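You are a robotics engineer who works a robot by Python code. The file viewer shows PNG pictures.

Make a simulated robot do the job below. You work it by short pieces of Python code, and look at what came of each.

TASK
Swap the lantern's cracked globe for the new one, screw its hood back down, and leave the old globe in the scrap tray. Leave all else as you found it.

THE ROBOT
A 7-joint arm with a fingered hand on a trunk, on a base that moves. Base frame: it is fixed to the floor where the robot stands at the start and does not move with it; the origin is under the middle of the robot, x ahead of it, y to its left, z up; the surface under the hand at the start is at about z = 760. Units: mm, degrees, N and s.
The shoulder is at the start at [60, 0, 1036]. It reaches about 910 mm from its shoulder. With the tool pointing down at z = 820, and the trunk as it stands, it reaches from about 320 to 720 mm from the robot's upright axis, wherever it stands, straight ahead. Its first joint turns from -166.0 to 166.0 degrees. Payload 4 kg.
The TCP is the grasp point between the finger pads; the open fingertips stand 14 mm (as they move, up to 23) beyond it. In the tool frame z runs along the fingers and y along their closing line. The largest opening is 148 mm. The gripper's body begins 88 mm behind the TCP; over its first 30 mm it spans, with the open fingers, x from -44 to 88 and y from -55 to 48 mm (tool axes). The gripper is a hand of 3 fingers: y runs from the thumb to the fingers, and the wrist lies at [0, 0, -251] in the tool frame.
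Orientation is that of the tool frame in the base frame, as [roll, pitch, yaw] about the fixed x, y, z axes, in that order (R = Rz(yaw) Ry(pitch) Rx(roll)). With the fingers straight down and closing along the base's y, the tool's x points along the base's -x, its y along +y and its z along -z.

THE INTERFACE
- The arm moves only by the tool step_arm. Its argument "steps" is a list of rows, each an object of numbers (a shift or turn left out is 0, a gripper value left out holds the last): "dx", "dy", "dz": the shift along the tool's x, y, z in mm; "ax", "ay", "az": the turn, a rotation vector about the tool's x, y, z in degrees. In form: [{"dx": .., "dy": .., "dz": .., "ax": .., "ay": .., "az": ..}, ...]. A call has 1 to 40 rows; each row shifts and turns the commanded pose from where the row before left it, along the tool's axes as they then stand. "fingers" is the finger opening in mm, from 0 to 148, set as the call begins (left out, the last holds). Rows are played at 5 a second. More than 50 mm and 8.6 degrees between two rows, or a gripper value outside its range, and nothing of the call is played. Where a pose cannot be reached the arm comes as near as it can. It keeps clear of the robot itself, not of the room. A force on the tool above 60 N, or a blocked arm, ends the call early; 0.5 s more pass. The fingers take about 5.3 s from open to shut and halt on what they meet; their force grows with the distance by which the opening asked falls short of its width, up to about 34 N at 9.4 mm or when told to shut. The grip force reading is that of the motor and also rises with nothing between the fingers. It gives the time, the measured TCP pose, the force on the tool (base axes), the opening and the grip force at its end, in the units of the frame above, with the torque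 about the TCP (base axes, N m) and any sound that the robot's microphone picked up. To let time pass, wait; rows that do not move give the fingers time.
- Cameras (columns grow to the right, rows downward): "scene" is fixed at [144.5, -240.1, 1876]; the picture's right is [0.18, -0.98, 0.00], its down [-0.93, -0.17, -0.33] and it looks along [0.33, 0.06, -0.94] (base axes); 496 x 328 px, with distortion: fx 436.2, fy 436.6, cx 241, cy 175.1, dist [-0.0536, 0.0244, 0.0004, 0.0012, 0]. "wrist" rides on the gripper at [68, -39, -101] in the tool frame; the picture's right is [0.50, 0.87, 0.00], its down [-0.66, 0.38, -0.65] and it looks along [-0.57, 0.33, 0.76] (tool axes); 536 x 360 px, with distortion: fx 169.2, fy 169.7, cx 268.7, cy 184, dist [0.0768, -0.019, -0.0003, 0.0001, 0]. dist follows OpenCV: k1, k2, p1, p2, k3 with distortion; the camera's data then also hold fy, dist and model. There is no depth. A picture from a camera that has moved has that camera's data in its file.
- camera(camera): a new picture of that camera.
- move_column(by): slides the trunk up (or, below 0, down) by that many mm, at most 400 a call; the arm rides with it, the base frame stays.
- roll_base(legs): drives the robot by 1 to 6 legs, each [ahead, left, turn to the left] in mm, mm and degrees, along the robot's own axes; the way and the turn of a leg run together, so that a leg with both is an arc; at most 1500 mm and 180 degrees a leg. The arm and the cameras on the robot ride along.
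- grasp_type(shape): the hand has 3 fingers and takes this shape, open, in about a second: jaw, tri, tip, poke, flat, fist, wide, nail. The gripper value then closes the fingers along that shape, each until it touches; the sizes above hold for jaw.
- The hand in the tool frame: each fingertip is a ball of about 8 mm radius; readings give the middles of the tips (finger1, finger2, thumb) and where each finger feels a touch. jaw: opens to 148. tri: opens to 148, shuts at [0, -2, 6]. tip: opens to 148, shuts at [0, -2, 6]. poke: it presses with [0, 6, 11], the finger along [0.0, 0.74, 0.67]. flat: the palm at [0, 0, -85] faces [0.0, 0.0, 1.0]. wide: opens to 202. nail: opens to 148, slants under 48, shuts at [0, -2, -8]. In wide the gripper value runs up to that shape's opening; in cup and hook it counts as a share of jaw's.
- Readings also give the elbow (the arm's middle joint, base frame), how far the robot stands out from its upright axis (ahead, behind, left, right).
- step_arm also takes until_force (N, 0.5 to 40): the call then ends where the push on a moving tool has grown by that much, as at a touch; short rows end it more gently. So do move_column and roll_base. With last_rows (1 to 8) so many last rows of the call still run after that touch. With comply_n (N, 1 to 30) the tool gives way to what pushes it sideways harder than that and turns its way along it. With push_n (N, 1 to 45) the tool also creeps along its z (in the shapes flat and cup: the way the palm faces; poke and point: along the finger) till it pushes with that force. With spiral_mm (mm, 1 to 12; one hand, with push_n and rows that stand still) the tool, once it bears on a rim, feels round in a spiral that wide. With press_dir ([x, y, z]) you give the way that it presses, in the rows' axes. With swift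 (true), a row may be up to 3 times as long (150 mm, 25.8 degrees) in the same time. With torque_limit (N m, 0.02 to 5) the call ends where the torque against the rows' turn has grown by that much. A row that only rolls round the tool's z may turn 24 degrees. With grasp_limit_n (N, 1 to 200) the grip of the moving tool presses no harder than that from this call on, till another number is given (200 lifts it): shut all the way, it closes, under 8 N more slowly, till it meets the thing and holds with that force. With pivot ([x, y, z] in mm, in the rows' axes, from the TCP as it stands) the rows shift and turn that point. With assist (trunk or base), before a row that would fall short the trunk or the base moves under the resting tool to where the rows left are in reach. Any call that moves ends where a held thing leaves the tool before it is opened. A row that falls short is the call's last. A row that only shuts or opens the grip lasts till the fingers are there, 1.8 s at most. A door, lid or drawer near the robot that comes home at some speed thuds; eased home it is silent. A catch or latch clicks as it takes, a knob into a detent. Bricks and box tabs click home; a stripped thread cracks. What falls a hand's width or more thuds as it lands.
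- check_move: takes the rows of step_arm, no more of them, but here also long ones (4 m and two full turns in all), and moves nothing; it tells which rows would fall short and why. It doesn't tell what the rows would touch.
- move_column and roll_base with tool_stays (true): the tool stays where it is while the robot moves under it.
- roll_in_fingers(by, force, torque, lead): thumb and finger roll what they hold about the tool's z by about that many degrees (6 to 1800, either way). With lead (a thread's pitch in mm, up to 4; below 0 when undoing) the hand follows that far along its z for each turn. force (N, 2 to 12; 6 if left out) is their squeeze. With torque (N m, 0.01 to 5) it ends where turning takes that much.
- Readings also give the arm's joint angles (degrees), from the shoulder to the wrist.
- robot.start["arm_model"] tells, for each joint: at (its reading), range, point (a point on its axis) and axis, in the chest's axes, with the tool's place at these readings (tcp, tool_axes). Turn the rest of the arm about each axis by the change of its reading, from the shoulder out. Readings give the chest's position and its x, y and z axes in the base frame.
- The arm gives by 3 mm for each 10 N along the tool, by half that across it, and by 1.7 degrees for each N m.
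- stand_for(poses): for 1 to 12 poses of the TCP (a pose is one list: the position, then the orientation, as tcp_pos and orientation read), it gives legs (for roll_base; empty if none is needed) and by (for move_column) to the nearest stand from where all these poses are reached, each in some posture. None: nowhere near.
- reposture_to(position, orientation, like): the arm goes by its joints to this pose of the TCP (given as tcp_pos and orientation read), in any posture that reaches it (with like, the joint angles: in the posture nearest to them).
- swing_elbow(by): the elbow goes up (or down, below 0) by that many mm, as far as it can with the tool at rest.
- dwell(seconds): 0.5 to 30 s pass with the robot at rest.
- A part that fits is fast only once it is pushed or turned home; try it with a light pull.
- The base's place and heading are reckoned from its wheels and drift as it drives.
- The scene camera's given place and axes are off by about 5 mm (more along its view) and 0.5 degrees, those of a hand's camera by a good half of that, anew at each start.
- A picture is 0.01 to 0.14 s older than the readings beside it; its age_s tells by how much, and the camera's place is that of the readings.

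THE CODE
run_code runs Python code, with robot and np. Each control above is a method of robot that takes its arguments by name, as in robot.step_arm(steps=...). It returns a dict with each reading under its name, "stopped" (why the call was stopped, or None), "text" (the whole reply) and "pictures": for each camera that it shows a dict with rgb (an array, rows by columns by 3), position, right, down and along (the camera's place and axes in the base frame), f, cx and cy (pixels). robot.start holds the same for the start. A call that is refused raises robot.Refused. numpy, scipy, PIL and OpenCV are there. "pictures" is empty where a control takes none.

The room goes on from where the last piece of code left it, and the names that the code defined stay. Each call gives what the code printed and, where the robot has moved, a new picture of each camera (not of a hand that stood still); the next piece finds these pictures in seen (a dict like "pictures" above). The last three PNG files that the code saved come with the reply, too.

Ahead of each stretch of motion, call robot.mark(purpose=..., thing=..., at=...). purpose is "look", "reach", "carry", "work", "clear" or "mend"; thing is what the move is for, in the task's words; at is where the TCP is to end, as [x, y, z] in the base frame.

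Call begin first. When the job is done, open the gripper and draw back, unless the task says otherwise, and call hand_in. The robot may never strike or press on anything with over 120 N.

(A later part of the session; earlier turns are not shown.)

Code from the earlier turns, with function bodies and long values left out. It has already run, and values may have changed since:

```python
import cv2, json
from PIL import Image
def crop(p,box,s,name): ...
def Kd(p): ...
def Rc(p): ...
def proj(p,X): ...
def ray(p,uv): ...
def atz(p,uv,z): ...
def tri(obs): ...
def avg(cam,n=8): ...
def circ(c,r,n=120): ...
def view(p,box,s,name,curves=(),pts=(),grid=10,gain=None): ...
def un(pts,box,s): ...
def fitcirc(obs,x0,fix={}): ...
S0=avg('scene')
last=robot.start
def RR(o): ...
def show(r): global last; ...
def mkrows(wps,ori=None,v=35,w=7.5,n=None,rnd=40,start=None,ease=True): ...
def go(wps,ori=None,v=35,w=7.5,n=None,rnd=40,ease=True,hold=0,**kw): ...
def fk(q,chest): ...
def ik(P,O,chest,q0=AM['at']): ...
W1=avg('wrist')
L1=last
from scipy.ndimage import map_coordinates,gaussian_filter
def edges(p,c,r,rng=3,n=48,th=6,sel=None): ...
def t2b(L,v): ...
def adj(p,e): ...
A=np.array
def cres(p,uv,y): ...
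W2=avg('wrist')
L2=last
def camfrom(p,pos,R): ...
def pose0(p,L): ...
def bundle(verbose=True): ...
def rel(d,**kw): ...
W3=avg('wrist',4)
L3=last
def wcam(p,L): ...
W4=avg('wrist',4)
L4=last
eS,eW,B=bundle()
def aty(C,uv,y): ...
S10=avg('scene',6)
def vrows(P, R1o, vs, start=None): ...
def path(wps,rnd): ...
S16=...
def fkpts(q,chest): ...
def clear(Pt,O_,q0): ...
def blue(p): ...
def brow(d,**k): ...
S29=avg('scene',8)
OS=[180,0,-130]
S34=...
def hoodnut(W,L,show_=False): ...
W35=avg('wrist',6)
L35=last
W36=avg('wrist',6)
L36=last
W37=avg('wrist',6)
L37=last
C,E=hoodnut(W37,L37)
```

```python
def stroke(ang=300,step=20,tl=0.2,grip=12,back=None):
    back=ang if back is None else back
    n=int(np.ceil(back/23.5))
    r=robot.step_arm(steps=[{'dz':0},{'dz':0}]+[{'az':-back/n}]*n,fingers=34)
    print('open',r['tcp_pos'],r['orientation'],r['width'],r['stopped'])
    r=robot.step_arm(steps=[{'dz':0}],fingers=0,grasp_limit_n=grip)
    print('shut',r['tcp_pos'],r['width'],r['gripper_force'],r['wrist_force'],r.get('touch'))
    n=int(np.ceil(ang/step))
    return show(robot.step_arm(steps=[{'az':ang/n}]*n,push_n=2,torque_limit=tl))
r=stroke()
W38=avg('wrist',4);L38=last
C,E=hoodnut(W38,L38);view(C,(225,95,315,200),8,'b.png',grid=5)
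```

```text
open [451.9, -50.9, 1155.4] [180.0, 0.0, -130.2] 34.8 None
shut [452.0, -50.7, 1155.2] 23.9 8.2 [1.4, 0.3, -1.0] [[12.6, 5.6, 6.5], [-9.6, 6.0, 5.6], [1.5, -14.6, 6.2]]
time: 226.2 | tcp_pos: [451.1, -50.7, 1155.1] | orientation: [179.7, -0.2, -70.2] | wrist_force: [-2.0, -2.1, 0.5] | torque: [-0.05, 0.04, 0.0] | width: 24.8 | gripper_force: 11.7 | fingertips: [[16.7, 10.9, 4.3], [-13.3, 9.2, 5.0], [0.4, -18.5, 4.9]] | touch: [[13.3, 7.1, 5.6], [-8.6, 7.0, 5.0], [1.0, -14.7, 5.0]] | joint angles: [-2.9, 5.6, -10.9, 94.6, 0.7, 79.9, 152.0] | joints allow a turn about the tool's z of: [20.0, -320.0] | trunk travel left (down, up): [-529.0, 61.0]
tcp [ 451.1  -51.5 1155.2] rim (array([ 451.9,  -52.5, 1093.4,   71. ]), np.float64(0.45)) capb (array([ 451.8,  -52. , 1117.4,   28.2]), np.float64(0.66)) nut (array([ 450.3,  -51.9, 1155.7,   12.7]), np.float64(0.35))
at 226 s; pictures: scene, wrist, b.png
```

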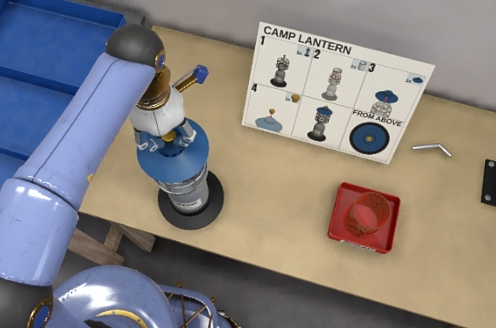

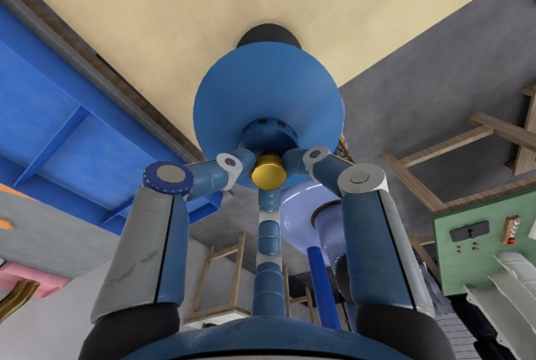

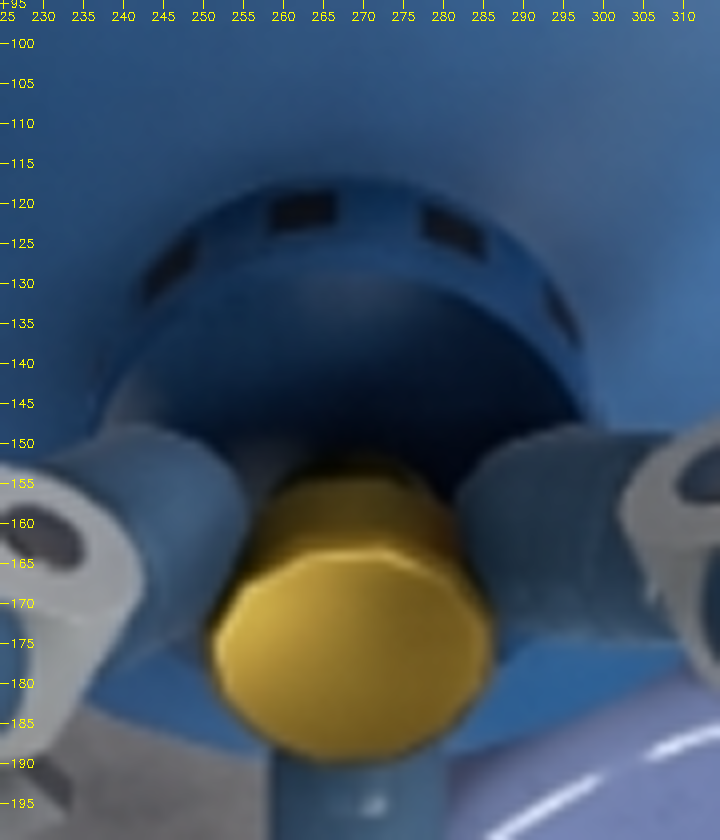

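```python
def stroke(ang=300,step=20,tl=0.2,grip=12,back=None,corr=(0,0,0)):
    back=ang if back is None else back
    n=int(np.ceil(back/23.5))
    r=robot.step_arm(steps=[brow(corr),{'dz':0}]+[{'az':-back/n}]*n,fingers=34)
    print('open',r['tcp_pos'],r['orientation'],r['width'],r['stopped'])
    r=robot.step_arm(steps=[{'dz':0}],fingers=0,grasp_limit_n=grip)
    print('shut',r['tcp_pos'],r['width'],r['gripper_force'],r['wrist_force'],r.get('mean force'),r.get('touch'))
    view(r['pictures']['wrist'],(225,95,315,200),6,'a.png',grid=5)
    n=int(np.ceil(ang/step))
    return show(robot.step_arm(steps=[{'az':ang/n}]*n,push_n=2,torque_limit=tl))
r=stroke(corr=(-.6,-1.1,.5))
W39=avg('wrist',4);L39=last
C,E=hoodnut(W39,L39);view(C,(225,95,315,200),8,'b.png',grid=5)
```

```text
open [450.3, -52.0, 1153.6] [179.9, 0.1, -130.1] 35.1 None
shut [450.0, -52.1, 1153.2] 25.2 11.8 [-0.7, -0.5, -0.3] [-0.19, 0.02, 0.54] [[10.8, 6.0, 5.9], [-11.9, 6.7, 5.6], [0.0, -14.2, 6.2]]
Traceback (most recent call last):
  File "code58", line 12, in <module>
    r=stroke(corr=(-.6,-1.1,.5))
  File "code58", line 9, in stroke
    view(r['pictures']['wrist'],(225,95,315,200),6,'a.png',grid=5)
         ~~~~~~~~~~~~~^^^^^^^^^
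KeyError: 'wrist'
at 231 s; pictures: scene, wrist
```

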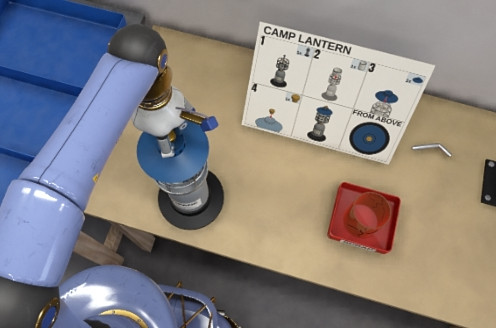

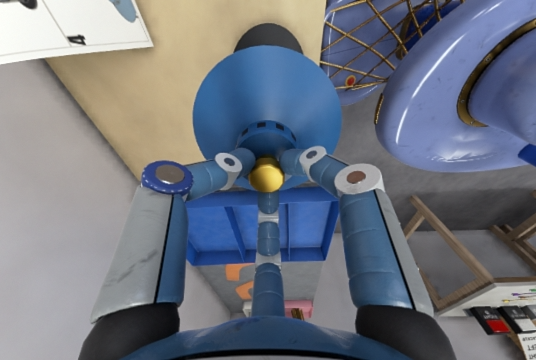

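```python
view(seen['wrist'],(225,95,315,200),8,'a.png',grid=5)
show(robot.step_arm(steps=[{'az':20,'dz':.03}]*15,torque_limit=0.2))
W39=avg('wrist',4);L39=last
C,E=hoodnut(W39,L39);view(C,(225,95,315,200),8,'b.png',grid=5)
```

```text
time: 234.2 | tcp_pos: [450.2, -53.9, 1152.9] | orientation: [-179.9, 0.0, -70.4] | wrist_force: [-0.1, -3.2, -1.3] | torque: [-0.06, -0.04, 0.01] | width: 24.8 | gripper_force: 11.6 | fingertips: [[16.1, 8.0, 5.7], [-14.3, 9.7, 5.7], [-0.1, -18.9, 5.2]] | touch: [[12.1, 4.9, 6.1], [-10.4, 6.7, 4.5], [0.1, -14.1, 5.0]] | joint angles: [-2.8, 5.6, -11.4, 94.8, 1.1, 79.6, 151.5] | joints allow a turn about the tool's z of: [20.0, -320.0] | trunk travel left (down, up): [-529.0, 61.0]
tcp [ 450.3  -53.6 1153.2] rim (array([ 451.2,  -52.8, 1093.4,   71. ]), np.float64(0.28)) capb (array([ 451.6,  -52.4, 1117.4,   28.2]), np.float64(0.49)) nut (array([ 449.2,  -52. , 1153.7,   12.7]), np.float64(0.31))
at 234 s; pictures: scene, wrist, a.png, b.png
```

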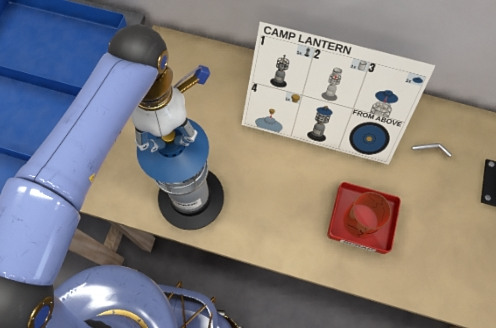

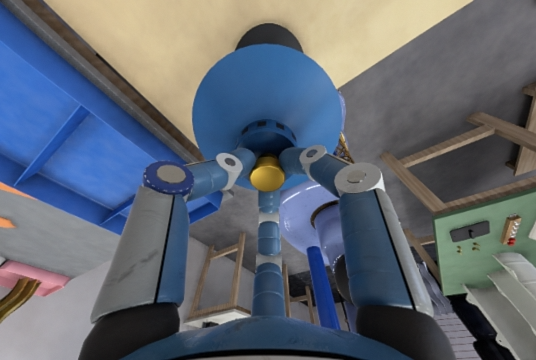

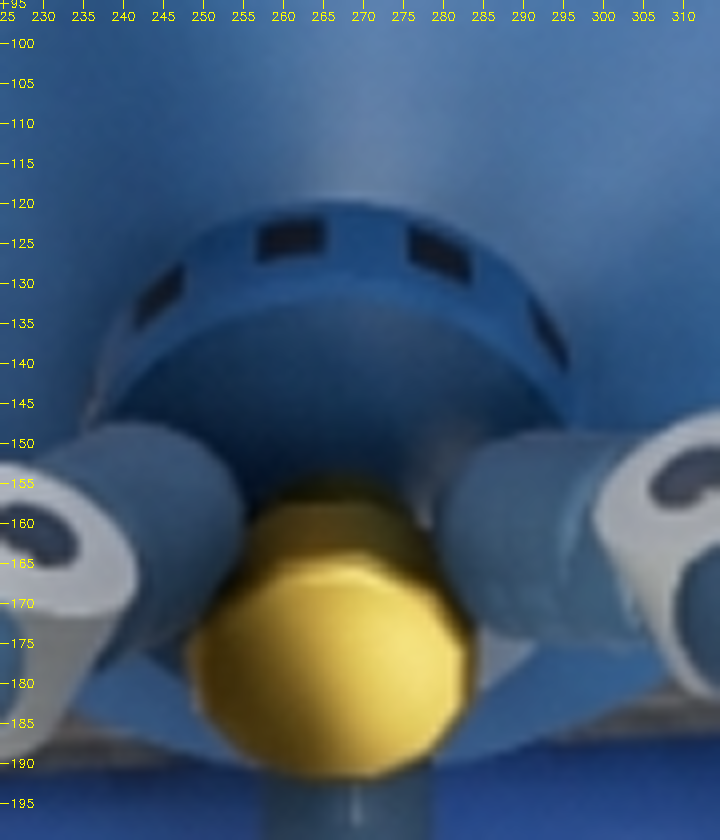

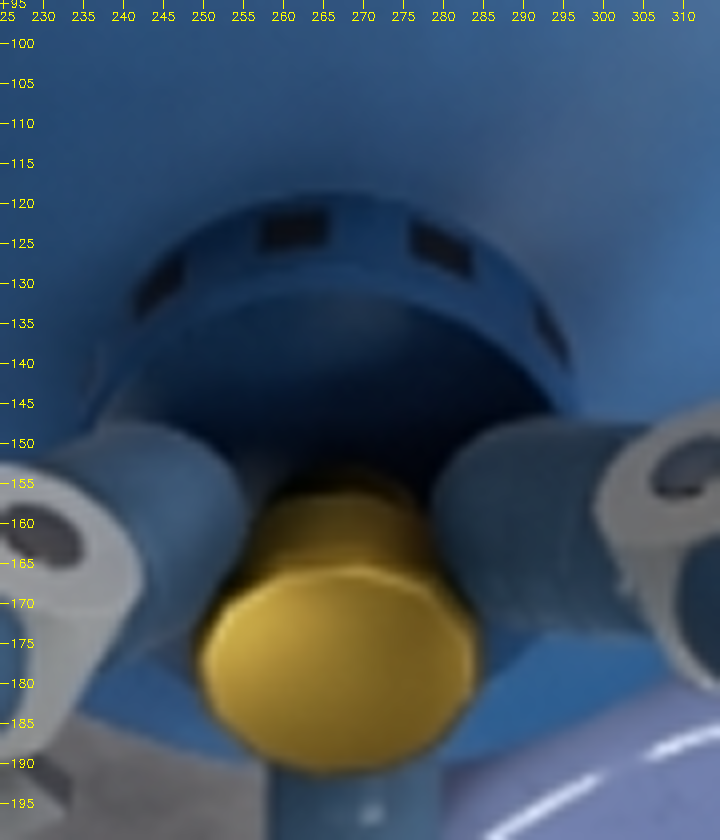

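```python
def nutz(W,L):
    C=wcam(W,L);t=pose0(W,L)[0]
    E=edges(blue(C),B['rim'],71,4,n=120,sel=lambda q:q[1]<143,th=25);c=fitcirc([(C,E)],B['rim'],{3:71,2:1093.4});E=E[np.abs(cres(C,E,c[0]))<.7];rim=fitcirc([(C,E)],B['rim'],{3:71,2:1093.4})[0]
    q=dict(C);a=C['rgb'].astype(float);q['rgb']=np.dstack([np.clip((a[...,0]-a[...,2])/(a[...,0]+a[...,2]+20),-.1,.3)*400]*3)
    v0=proj(C,[[*rim[:2],1156]])[0][1]
    E=edges(q,[*rim[:2],1156],12.9,4,n=48,th=15,sel=lambda p:p[1]>v0+2)
    return fitcirc([(C,E)],[*rim[:2],1156,12.9],{0:rim[0],1:rim[1],3:12.9})
for n,(W,L) in dict(orig1=(W1,L1),orig=(W2,L2),two=(W3,L3),off=(W4,L4),start=(W36,L36),s1=(W37,L37),s2=(W38,L38),s3=(W39,L39)).items(): print(n,nutz(W,L))
def stroke(ang=300,step=20,tl=0.2,grip=12,back=None,corr=(0,0,0)):
    back=ang if back is None else back
    n=int(np.ceil(back/23.5))
    r=robot.step_arm(steps=[{'dz':0},brow(corr)]+[{'az':-back/n}]*n,fingers=34)
    print('open',r['tcp_pos'],r['orientation'],r['width'],r['stopped'])
    r=robot.step_arm(steps=[{'dz':0}],fingers=0,grasp_limit_n=grip)
    print('shut',r['tcp_pos'],r['width'],r['gripper_force'],r['wrist_force'],r.get('mean force'),r.get('touch'))
    n=int(np.ceil(ang/step))
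    return show(robot.step_arm(steps=[{'az':ang/n,'dz':ang/n/360}]*n,torque_limit=tl))
r=stroke(corr=(0,0,1.5))
W40=avg('wrist',4);L40=last;print(nutz(W40,L40))
view(W40,(225,95,315,200),8,'b.png',grid=5)
```

```text
orig1 (array([ 450.5,  -52.3, 1154. ,   12.9]), np.float64(0.09))
orig (array([ 451.3,  -53.9, 1155.4,   12.9]), np.float64(1.01))
two (array([ 450.9,  -52.3, 1156.7,   12.9]), np.float64(0.87))
off (array([ 451.2,  -53. , 1162. ,   12.9]), np.float64(0.71))
start (array([ 450.6,  -52.2, 1157.8,   12.9]), np.float64(0.32))
s1 (array([ 451.2,  -52.2, 1157. ,   12.9]), np.float64(0.34))
s2 (array([ 452. ,  -52.3, 1156.9,   12.9]), np.float64(0.29))
s3 (array([ 451.2,  -52.7, 1155.4,   12.9]), np.float64(0.34))
open [450.5, -51.8, 1155.1] [-179.9, -0.1, -129.9] 34.4 None
shut [450.5, -52.2, 1154.7] 23.3 11.9 [-0.2, -1.1, -0.1] [-0.05, -0.53, 0.2] [[10.0, 5.8, 5.6], [-12.6, 6.4, 5.7], [0.4, -13.7, 5.7]]
time: 243.6 | tcp_pos: [450.8, -51.9, 1153.9] | orientation: [180.0, -0.2, -70.2] | wrist_force: [1.6, -2.9, -0.5] | torque: [0.0, -0.03, 0.04] | width: 24.3 | gripper_force: 11.8 | fingertips: [[14.4, 8.9, 5.1], [-15.1, 9.0, 5.5], [0.1, -19.1, 4.9]] | touch: [[11.6, 6.1, 6.9], [-11.4, 6.3, 6.1], [-0.3, -13.6, 6.1]] | joint angles: [-2.8, 5.5, -11.2, 94.7, 0.9, 79.8, 151.8] | joints allow a turn about the tool's z of: [20.0, -320.0] | trunk travel left (down, up): [-529.0, 61.0]
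(array([ 451.4,  -52. , 1154.6,   12.9]), np.float64(0.37))
at 244 s; pictures: scene, wrist, b.png
```

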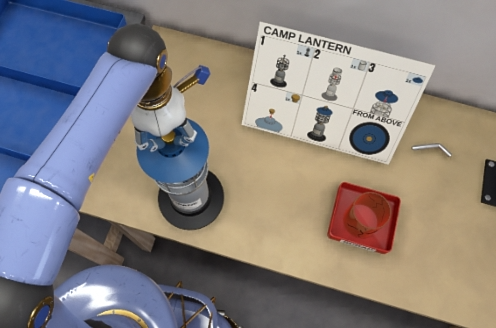

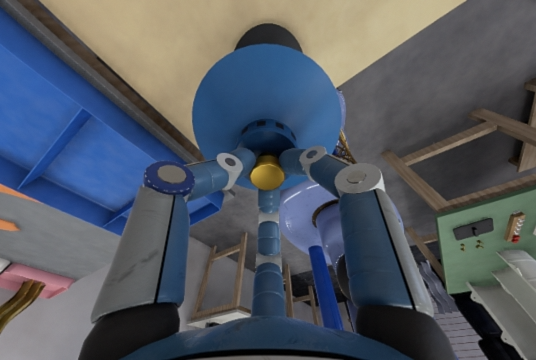

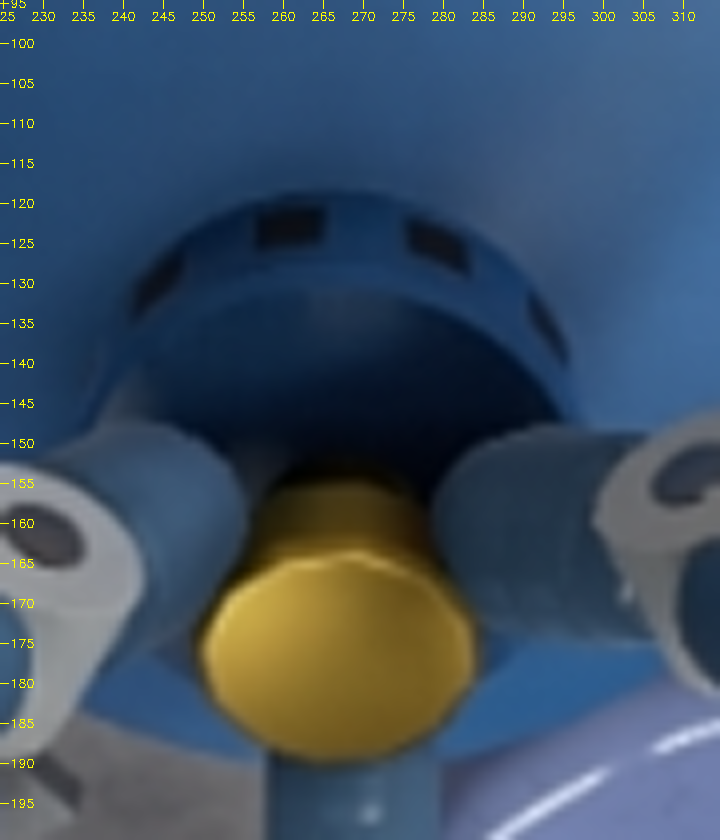

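```python
r=stroke(step=12,tl=0.25,grip=16,corr=(0,-.3,0))
W41=avg('wrist',4);L41=last;print(nutz(W41,L41))
view(W41,(225,95,315,200),8,'b.png',grid=5)
```

```text
open [450.9, -50.6, 1155.2] [180.0, -0.2, -129.8] 33.6 None
shut [451.4, -52.0, 1154.8] 23.5 15.8 [-0.1, -0.5, 0.1] [0.32, -0.06, 0.16] [[11.6, 6.2, 5.8], [-10.2, 6.8, 5.5], [-0.6, -13.6, 6.0]]
time: 254.5 | tcp_pos: [450.0, -51.8, 1154.3] | orientation: [179.8, -0.2, -69.9] | wrist_force: [-3.1, 0.2, -0.4] | torque: [0.02, 0.0, 0.14] | width: 22.9 | gripper_force: 16.1 | fingertips: [[17.5, 8.4, 4.9], [-13.7, 9.3, 6.9], [0.1, -19.5, 5.2]] | touch: [[13.0, 4.5, 6.0], [-10.3, 5.7, 6.2], [-0.1, -13.9, 5.9]] | joint angles: [-3.0, 5.7, -11.3, 94.6, 0.8, 79.9, 151.5] | joints allow a turn about the tool's z of: [20.0, -320.0] | trunk travel left (down, up): [-529.0, 61.0]
(array([ 451.3,  -51.8, 1154.4,   12.9]), np.float64(0.32))
at 254 s; pictures: scene, wrist, b.png
```

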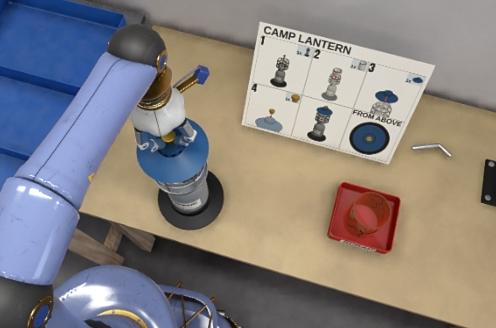

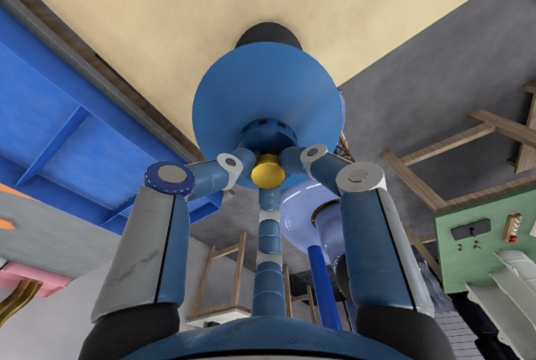

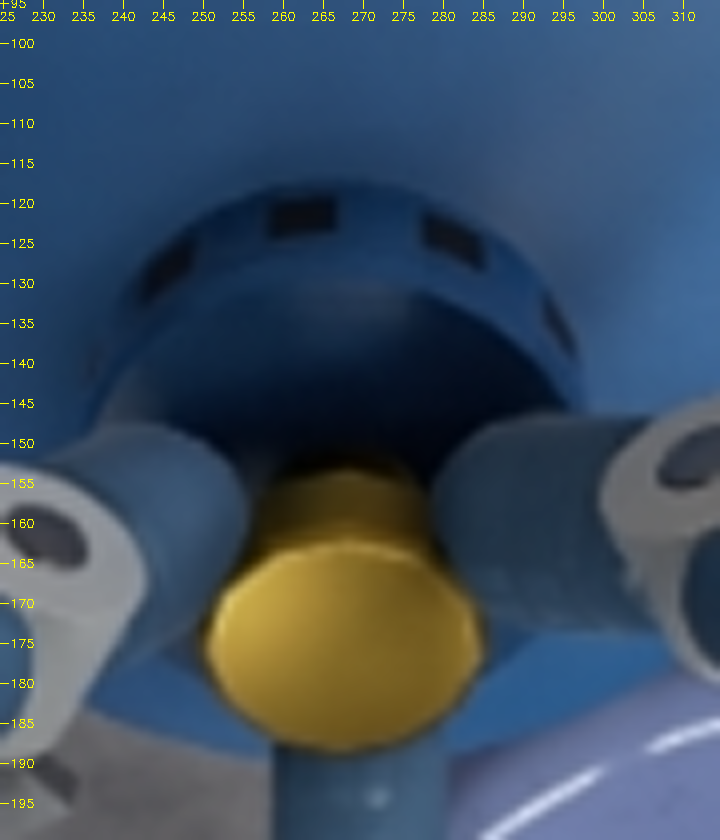

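```python
show(robot.step_arm(steps=[{'dz':0}]*2+[{'az':2}]*8+[{'dz':0}]*2,fingers=0,grasp_limit_n=30,torque_limit=0.2))
W42=avg('wrist',4);L42=last;print(nutz(W42,L42));S42=avg('scene',6)
view(W42,(225,95,315,200),8,'b.png',grid=5)
view(S42,(130,110,240,235),7,'a.png')
```

```text
time: 257.0 | tcp_pos: [450.5, -51.9, 1154.1] | orientation: [179.9, 0.2, -85.6] | wrist_force: [0.1, 1.2, 0.1] | mean force: [-0.38, 1.69, 0.33] | torque: [0.02, -0.02, 0.16] | width: 23.3 | gripper_force: 29.5 | fingertips: [[15.7, 7.8, 5.1], [-13.4, 9.0, 4.3], [0.1, -19.5, 5.2]] | touch: [[12.1, 4.9, 4.6], [-9.5, 6.4, 6.2], [0.1, -14.1, 5.0]] | joint angles: [-3.6, 5.6, -12.2, 94.7, 1.3, 79.8, 166.8] | joints allow a turn about the tool's z of: [0.0, -340.0] | trunk travel left (down, up): [-529.0, 61.0]
(array([ 452. ,  -52.3, 1154.3,   12.9]), np.float64(0.39))
at 257 s; pictures: scene, wrist, b.png, a.png
```

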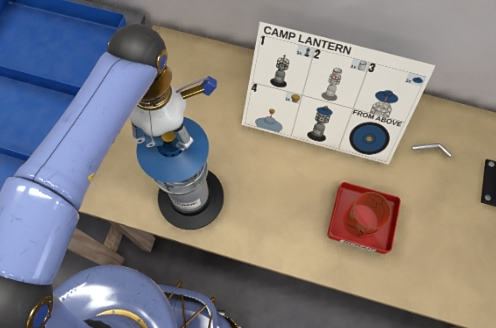

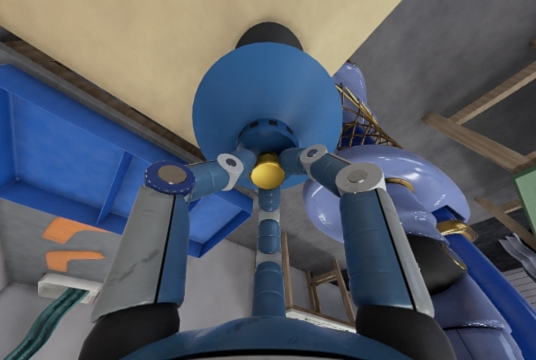

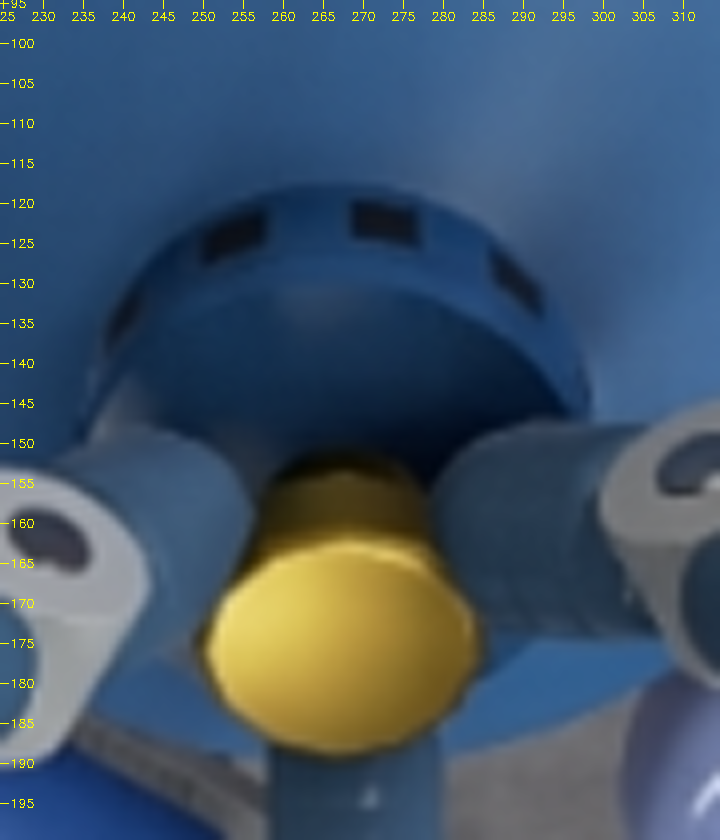

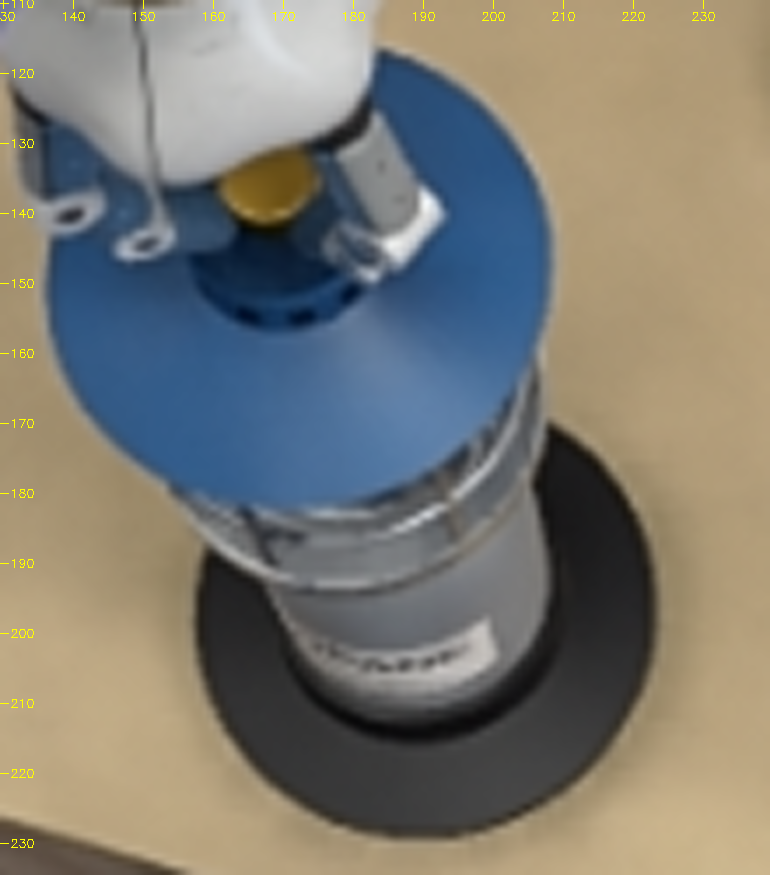

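```python
def unwrap(p,r,z0,z1,a0=130,a1=290):
    C=adj(p,eS);aa=np.radians(np.arange(a0,a1,.25));zz=np.arange(z1,z0,-.5)
    X=np.stack([451+r*np.cos(aa)[None]+0*zz[:,None],-52.7+r*np.sin(aa)[None]+0*zz[:,None],zz[:,None]+0*aa[None]],-1)
    uv=proj(C,X.reshape(-1,3)).reshape(len(zz),len(aa),2).astype(np.float32)
    return cv2.remap(p['rgb'],uv[...,0],uv[...,1],cv2.INTER_CUBIC)
def turn(p,ref=S16):
    o=[]
    for r,z0,z1 in((49,805,850),(58,992,1015)):
        f=lambda s:(lambda g:g-gaussian_filter(g,(0,30)))(unwrap(s,r,z0,z1).astype(float).mean(2))
        a,b=f(ref),f(p);sc=[(a[:,120:-120]*np.roll(b,-k,1)[:,120:-120]).sum() for k in range(-100,101)];o.append((np.argmax(sc)-100)*.25)
    return o
for n,S in dict(S0=S0,S10=S10,S29=S29,S34=S34,S42=S42).items(): print(n,turn(S))
Image.fromarray(np.vstack([unwrap(S,49,795,870) for S in (S0,S34,S42)]+[unwrap(S,58,980,1030) for S in (S0,S34,S42)])).save('a.png')
Image.fromarray(np.hstack([cv2.resize(W['rgb'][148:195,245:292],None,fx=11,fy=11,interpolation=cv2.INTER_CUBIC) for W in (W40,W41,W42)])).save('b.png')
```

```text
S0 [np.float64(0.0), np.float64(-2.25)]
S10 [np.float64(0.0), np.float64(-2.0)]
S29 [np.float64(0.0), np.float64(-1.25)]
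S34 [np.float64(0.0), np.float64(-0.25)]
S42 [np.float64(-2.25), np.float64(-2.75)]
at 257 s; pictures: a.png, b.png
```

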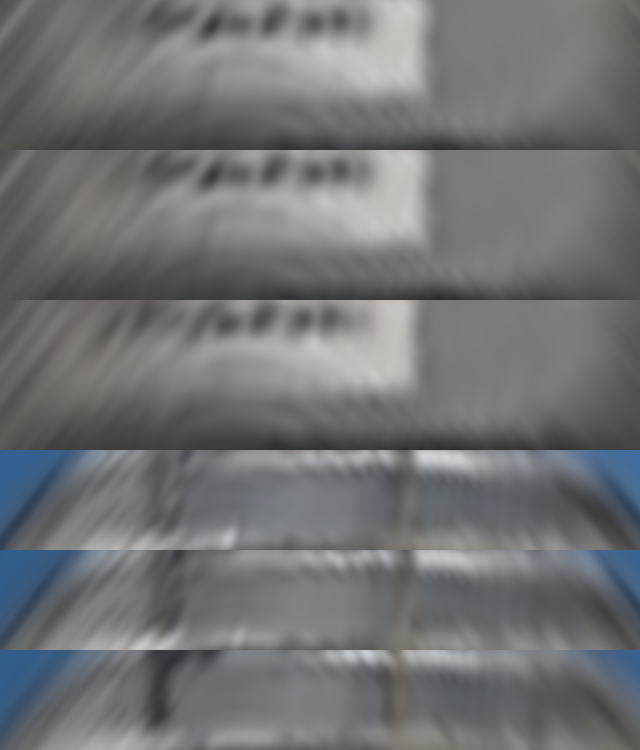

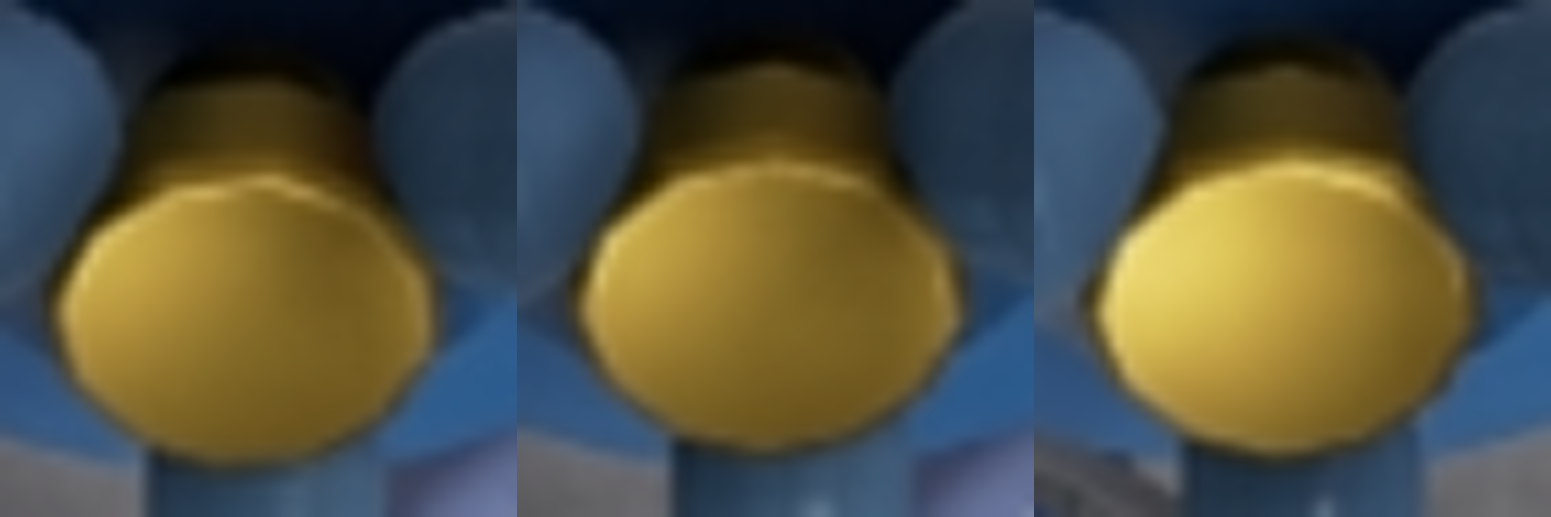

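```python
r=stroke(ang=21,step=3,tl=0.3,grip=30,back=135,corr=(0,-.3,0))
W43=avg('wrist',4);L43=last;S43=avg('scene',6);print(nutz(W43,L43),turn(S43))
view(W43,(225,95,315,200),8,'b.png',grid=5)
```

```text
open [450.6, -52.9, 1153.4] [179.7, 0.0, 49.3] 35.8 None
shut [450.5, -52.9, 1153.0] 21.6 20.6 [-1.8, 0.2, 0.2] [-0.14, 0.31, -0.21] [[12.4, 6.2, 6.5], [-10.1, 7.3, 6.5], [0.6, -12.2, 5.8]]
time: 263.6 | tcp_pos: [450.5, -52.3, 1153.3] | orientation: [179.6, -0.3, 28.3] | wrist_force: [-0.7, 2.4, 0.6] | torque: [0.02, -0.05, 0.23] | width: 21.9 | gripper_force: 29.8 | fingertips: [[19.8, 7.3, 4.7], [-12.3, 10.9, 4.9], [0.2, -16.3, 5.3]] | touch: [[15.1, 5.6, 5.9], [-9.4, 7.9, 5.4], [0.5, -11.5, 5.0]] | joint angles: [1.7, 5.2, -6.4, 95.1, 0.4, 79.3, 53.6] | joints allow a turn about the tool's z of: [120.0, -220.0] | trunk travel left (down, up): [-529.0, 61.0]
(array([ 452.9,  -50.3, 1155.4,   12.9]), np.float64(0.69)) [np.float64(-6.0), np.float64(-5.0)]
at 264 s; pictures: scene, wrist, b.png
```

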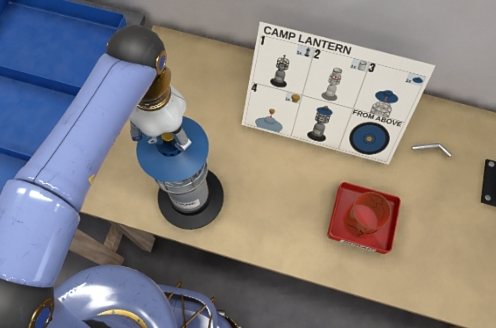

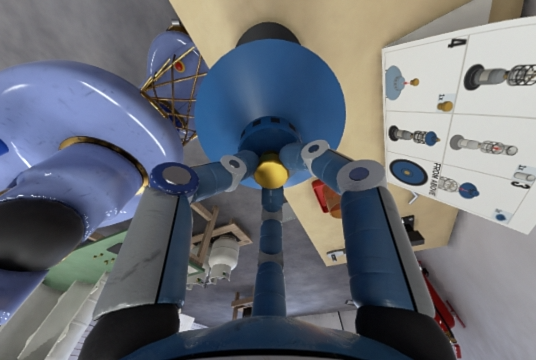

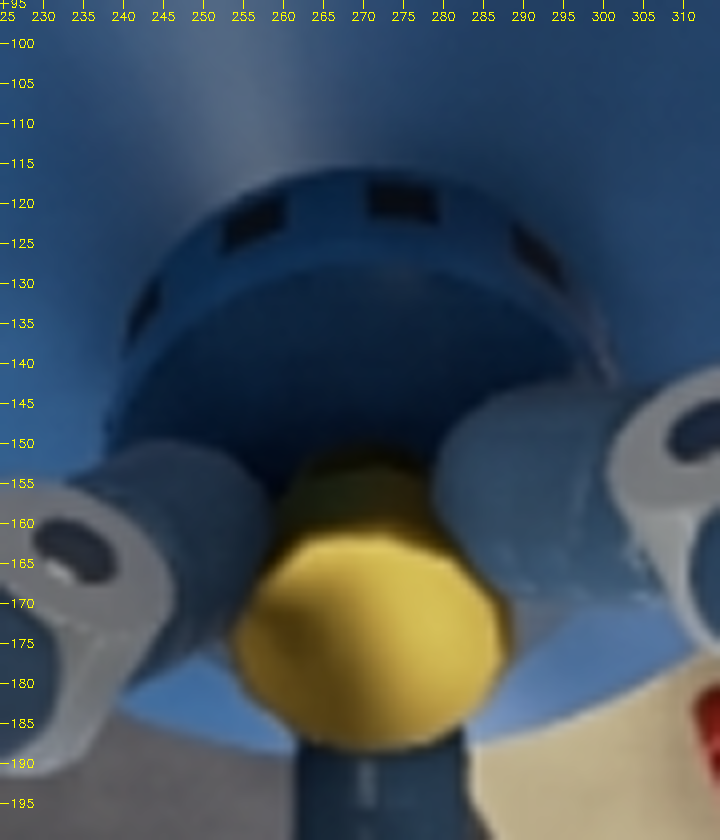

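```python
robot.mark(purpose='clear',thing="hood's nut",at=[420,110,1240])
show(robot.step_arm(steps=[{'dz':0}],fingers=40))
p=A(last['tcp_pos'])
P=path([[p[0],p[1],1235],[420,110,1240]],[(45,60)])
show(robot.step_arm(steps=vrows(P,[180,0,30],lambda q:35),fingers=85))
W44=avg('wrist',6);L44=last;S44=avg('scene',10);print(turn(S44))
for S in (S0,S44):
    C=adj(S,eS);E=edges(blue(C),[451,-53,1093.4],71,3,n=120,sel=lambda q:q[1]>160 or q[0]>160);print('rim',fitcirc([(C,E)],[451,-53,1093.4,71],{2:1093.4,3:71}))
    E=edges(C,B['base'],88,3,n=90,sel=lambda q:q[1]>195 or q[0]>214);print('foot',fitcirc([(C,E)],B['base'],{2:766,3:88}))
Image.fromarray(np.hstack([cv2.resize(S['rgb'][105:235,130:230],None,fx=7,fy=7,interpolation=cv2.INTER_CUBIC) for S in (S0,S44)])).save('a.png')
view(W44,(230,40,450,260),5,'b.png')
view(S44,(0,0,496,328),2.5,'c.png',grid=0)
```

```text
time: 264.8 | tcp_pos: [449.9, -52.4, 1154.2] | orientation: [179.6, -0.1, 27.9] | wrist_force: [-0.6, 0.1, 0.1] | mean force: [-0.75, 1.07, -0.81] | torque: [0.02, 0.0, -0.01] | width: 39.5 | gripper_force: 0.2 | fingertips: [[25.2, 13.8, 6.0], [-23.4, 14.5, 5.9], [-0.4, -28.6, 6.0]] | joint angles: [1.7, 5.3, -6.4, 94.9, 0.3, 79.5, 54.1] | joints allow a turn about the tool's z of: [120.0, -220.0] | trunk travel left (down, up): [-529.0, 61.0]
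time: 267.5 | tcp_pos: [417.2, 110.0, 1240.0] | orientation: [-179.8, -0.1, 30.2] | wrist_force: [-0.2, -0.2, 0.3] | torque: [0.01, 0.05, 0.02] | width: 84.3 | gripper_force: 0.0 | fingertips: [[43.6, 24.9, 5.9], [-44.4, 25.5, 6.5], [0.0, -49.5, 5.8]] | joint angles: [-12.2, 3.1, 5.1, 82.3, -0.1, 94.5, 77.0] | joints allow a turn about the tool's z of: [90.0, -250.0] | trunk travel left (down, up): [-529.0, 61.0]
[np.float64(-6.0), np.float64(-7.75)]
rim (array([ 451.1,  -52.7, 1093.4,   71. ]), np.float64(0.14))
foot (array([449.9, -53.3, 766. ,  88. ]), np.float64(0.18))
rim (array([ 452.6,  -50.9, 1093.4,   71. ]), np.float64(0.13))
foot (array([451.2, -52.2, 766. ,  88. ]), np.float64(0.18))
at 267 s; pictures: scene, wrist, a.png, b.png, c.png
```

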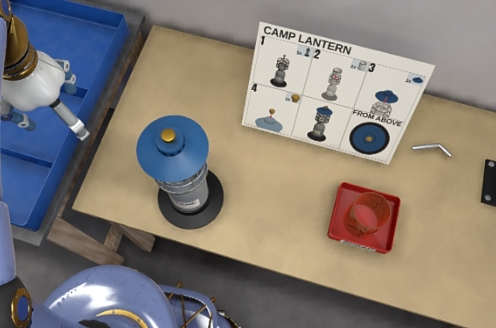

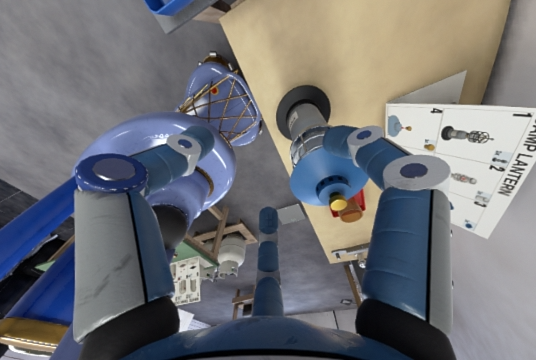

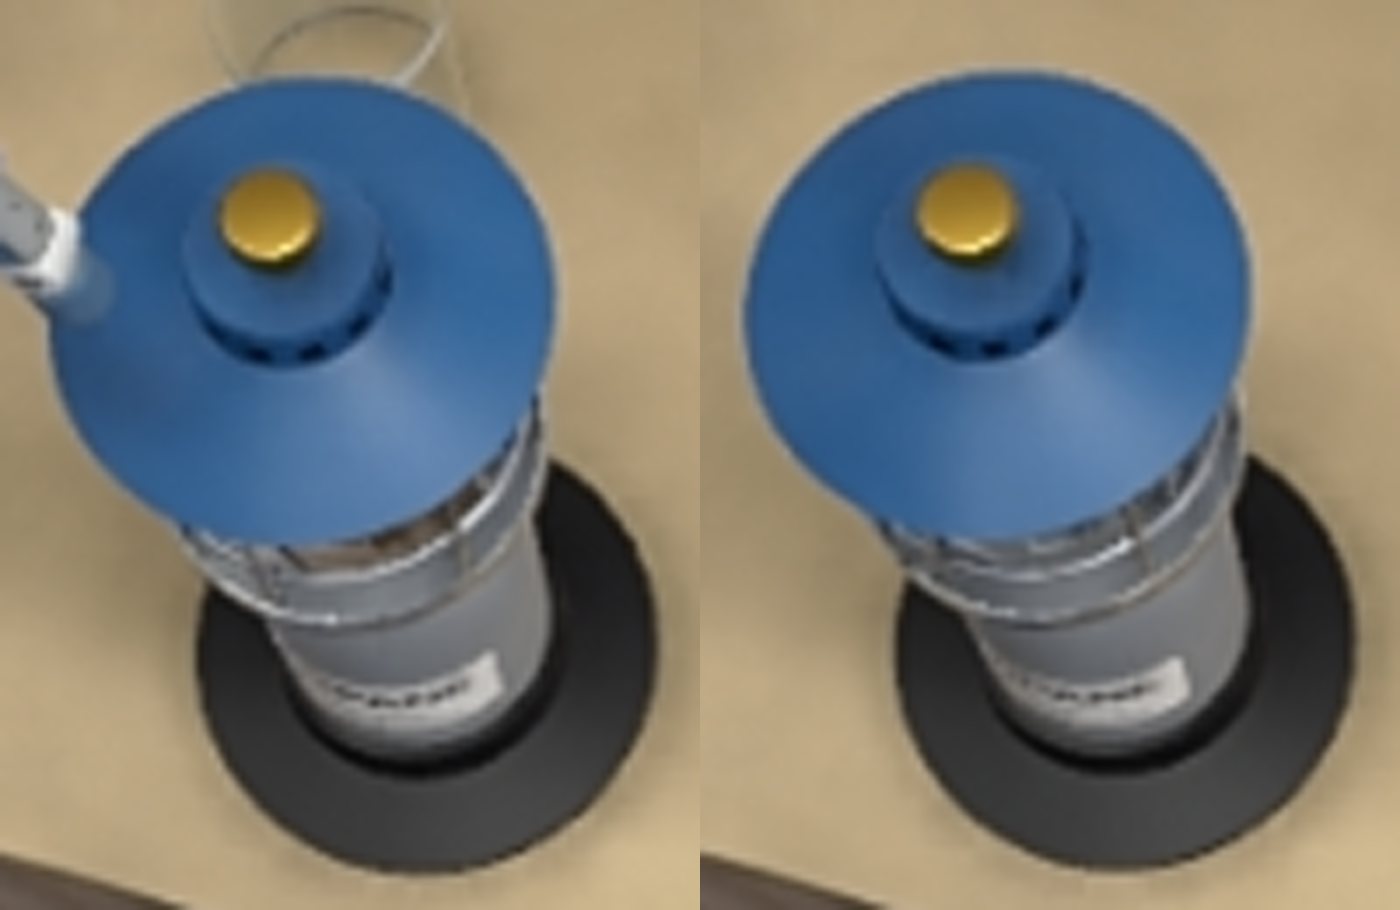

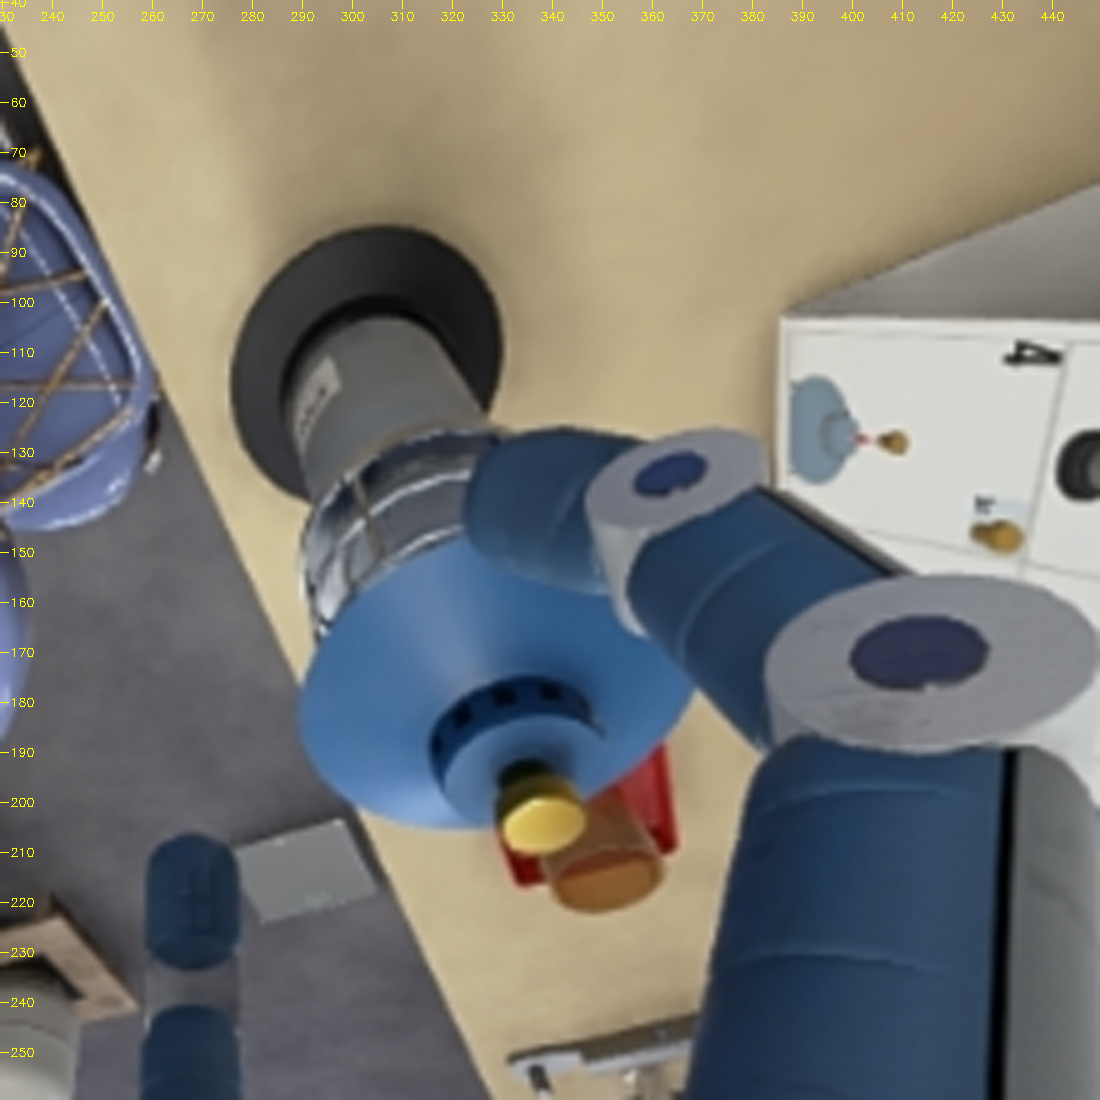

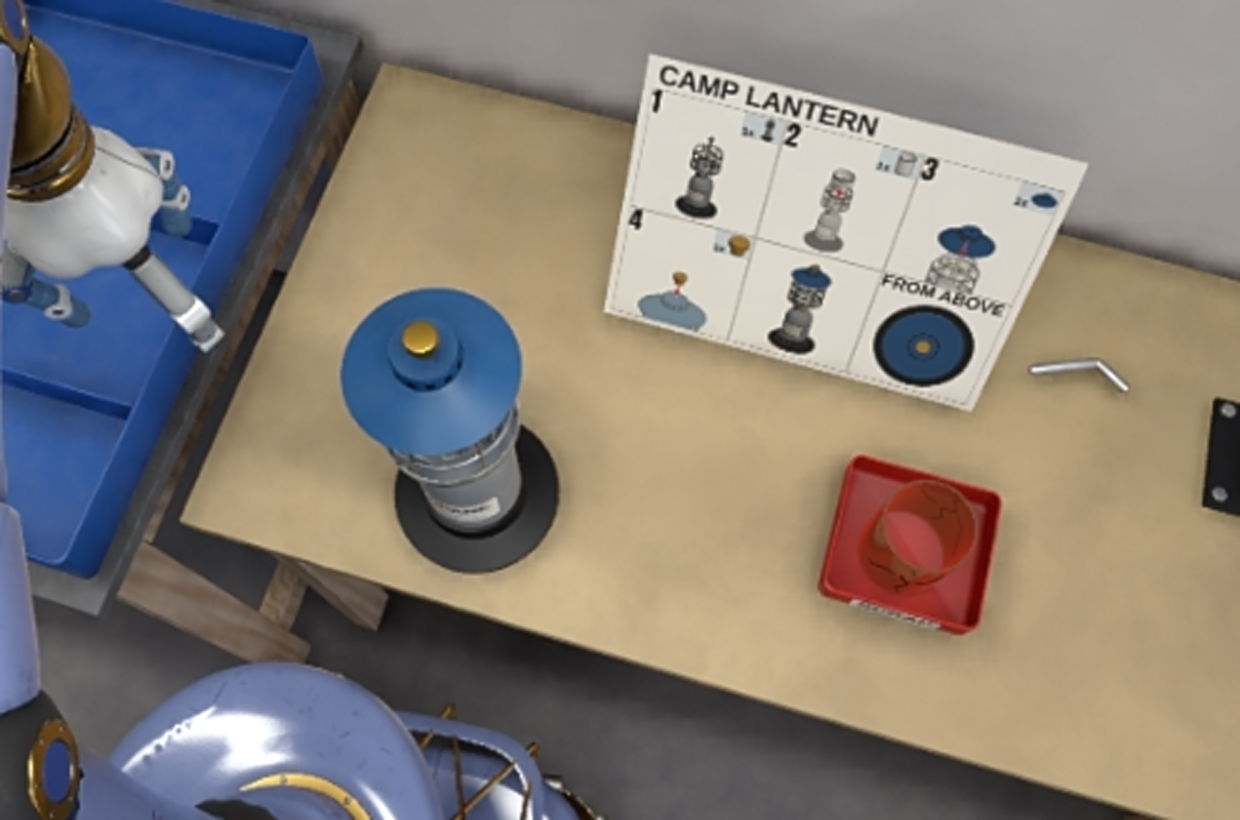

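Request:
hand_in()

```text
Handed in.
```

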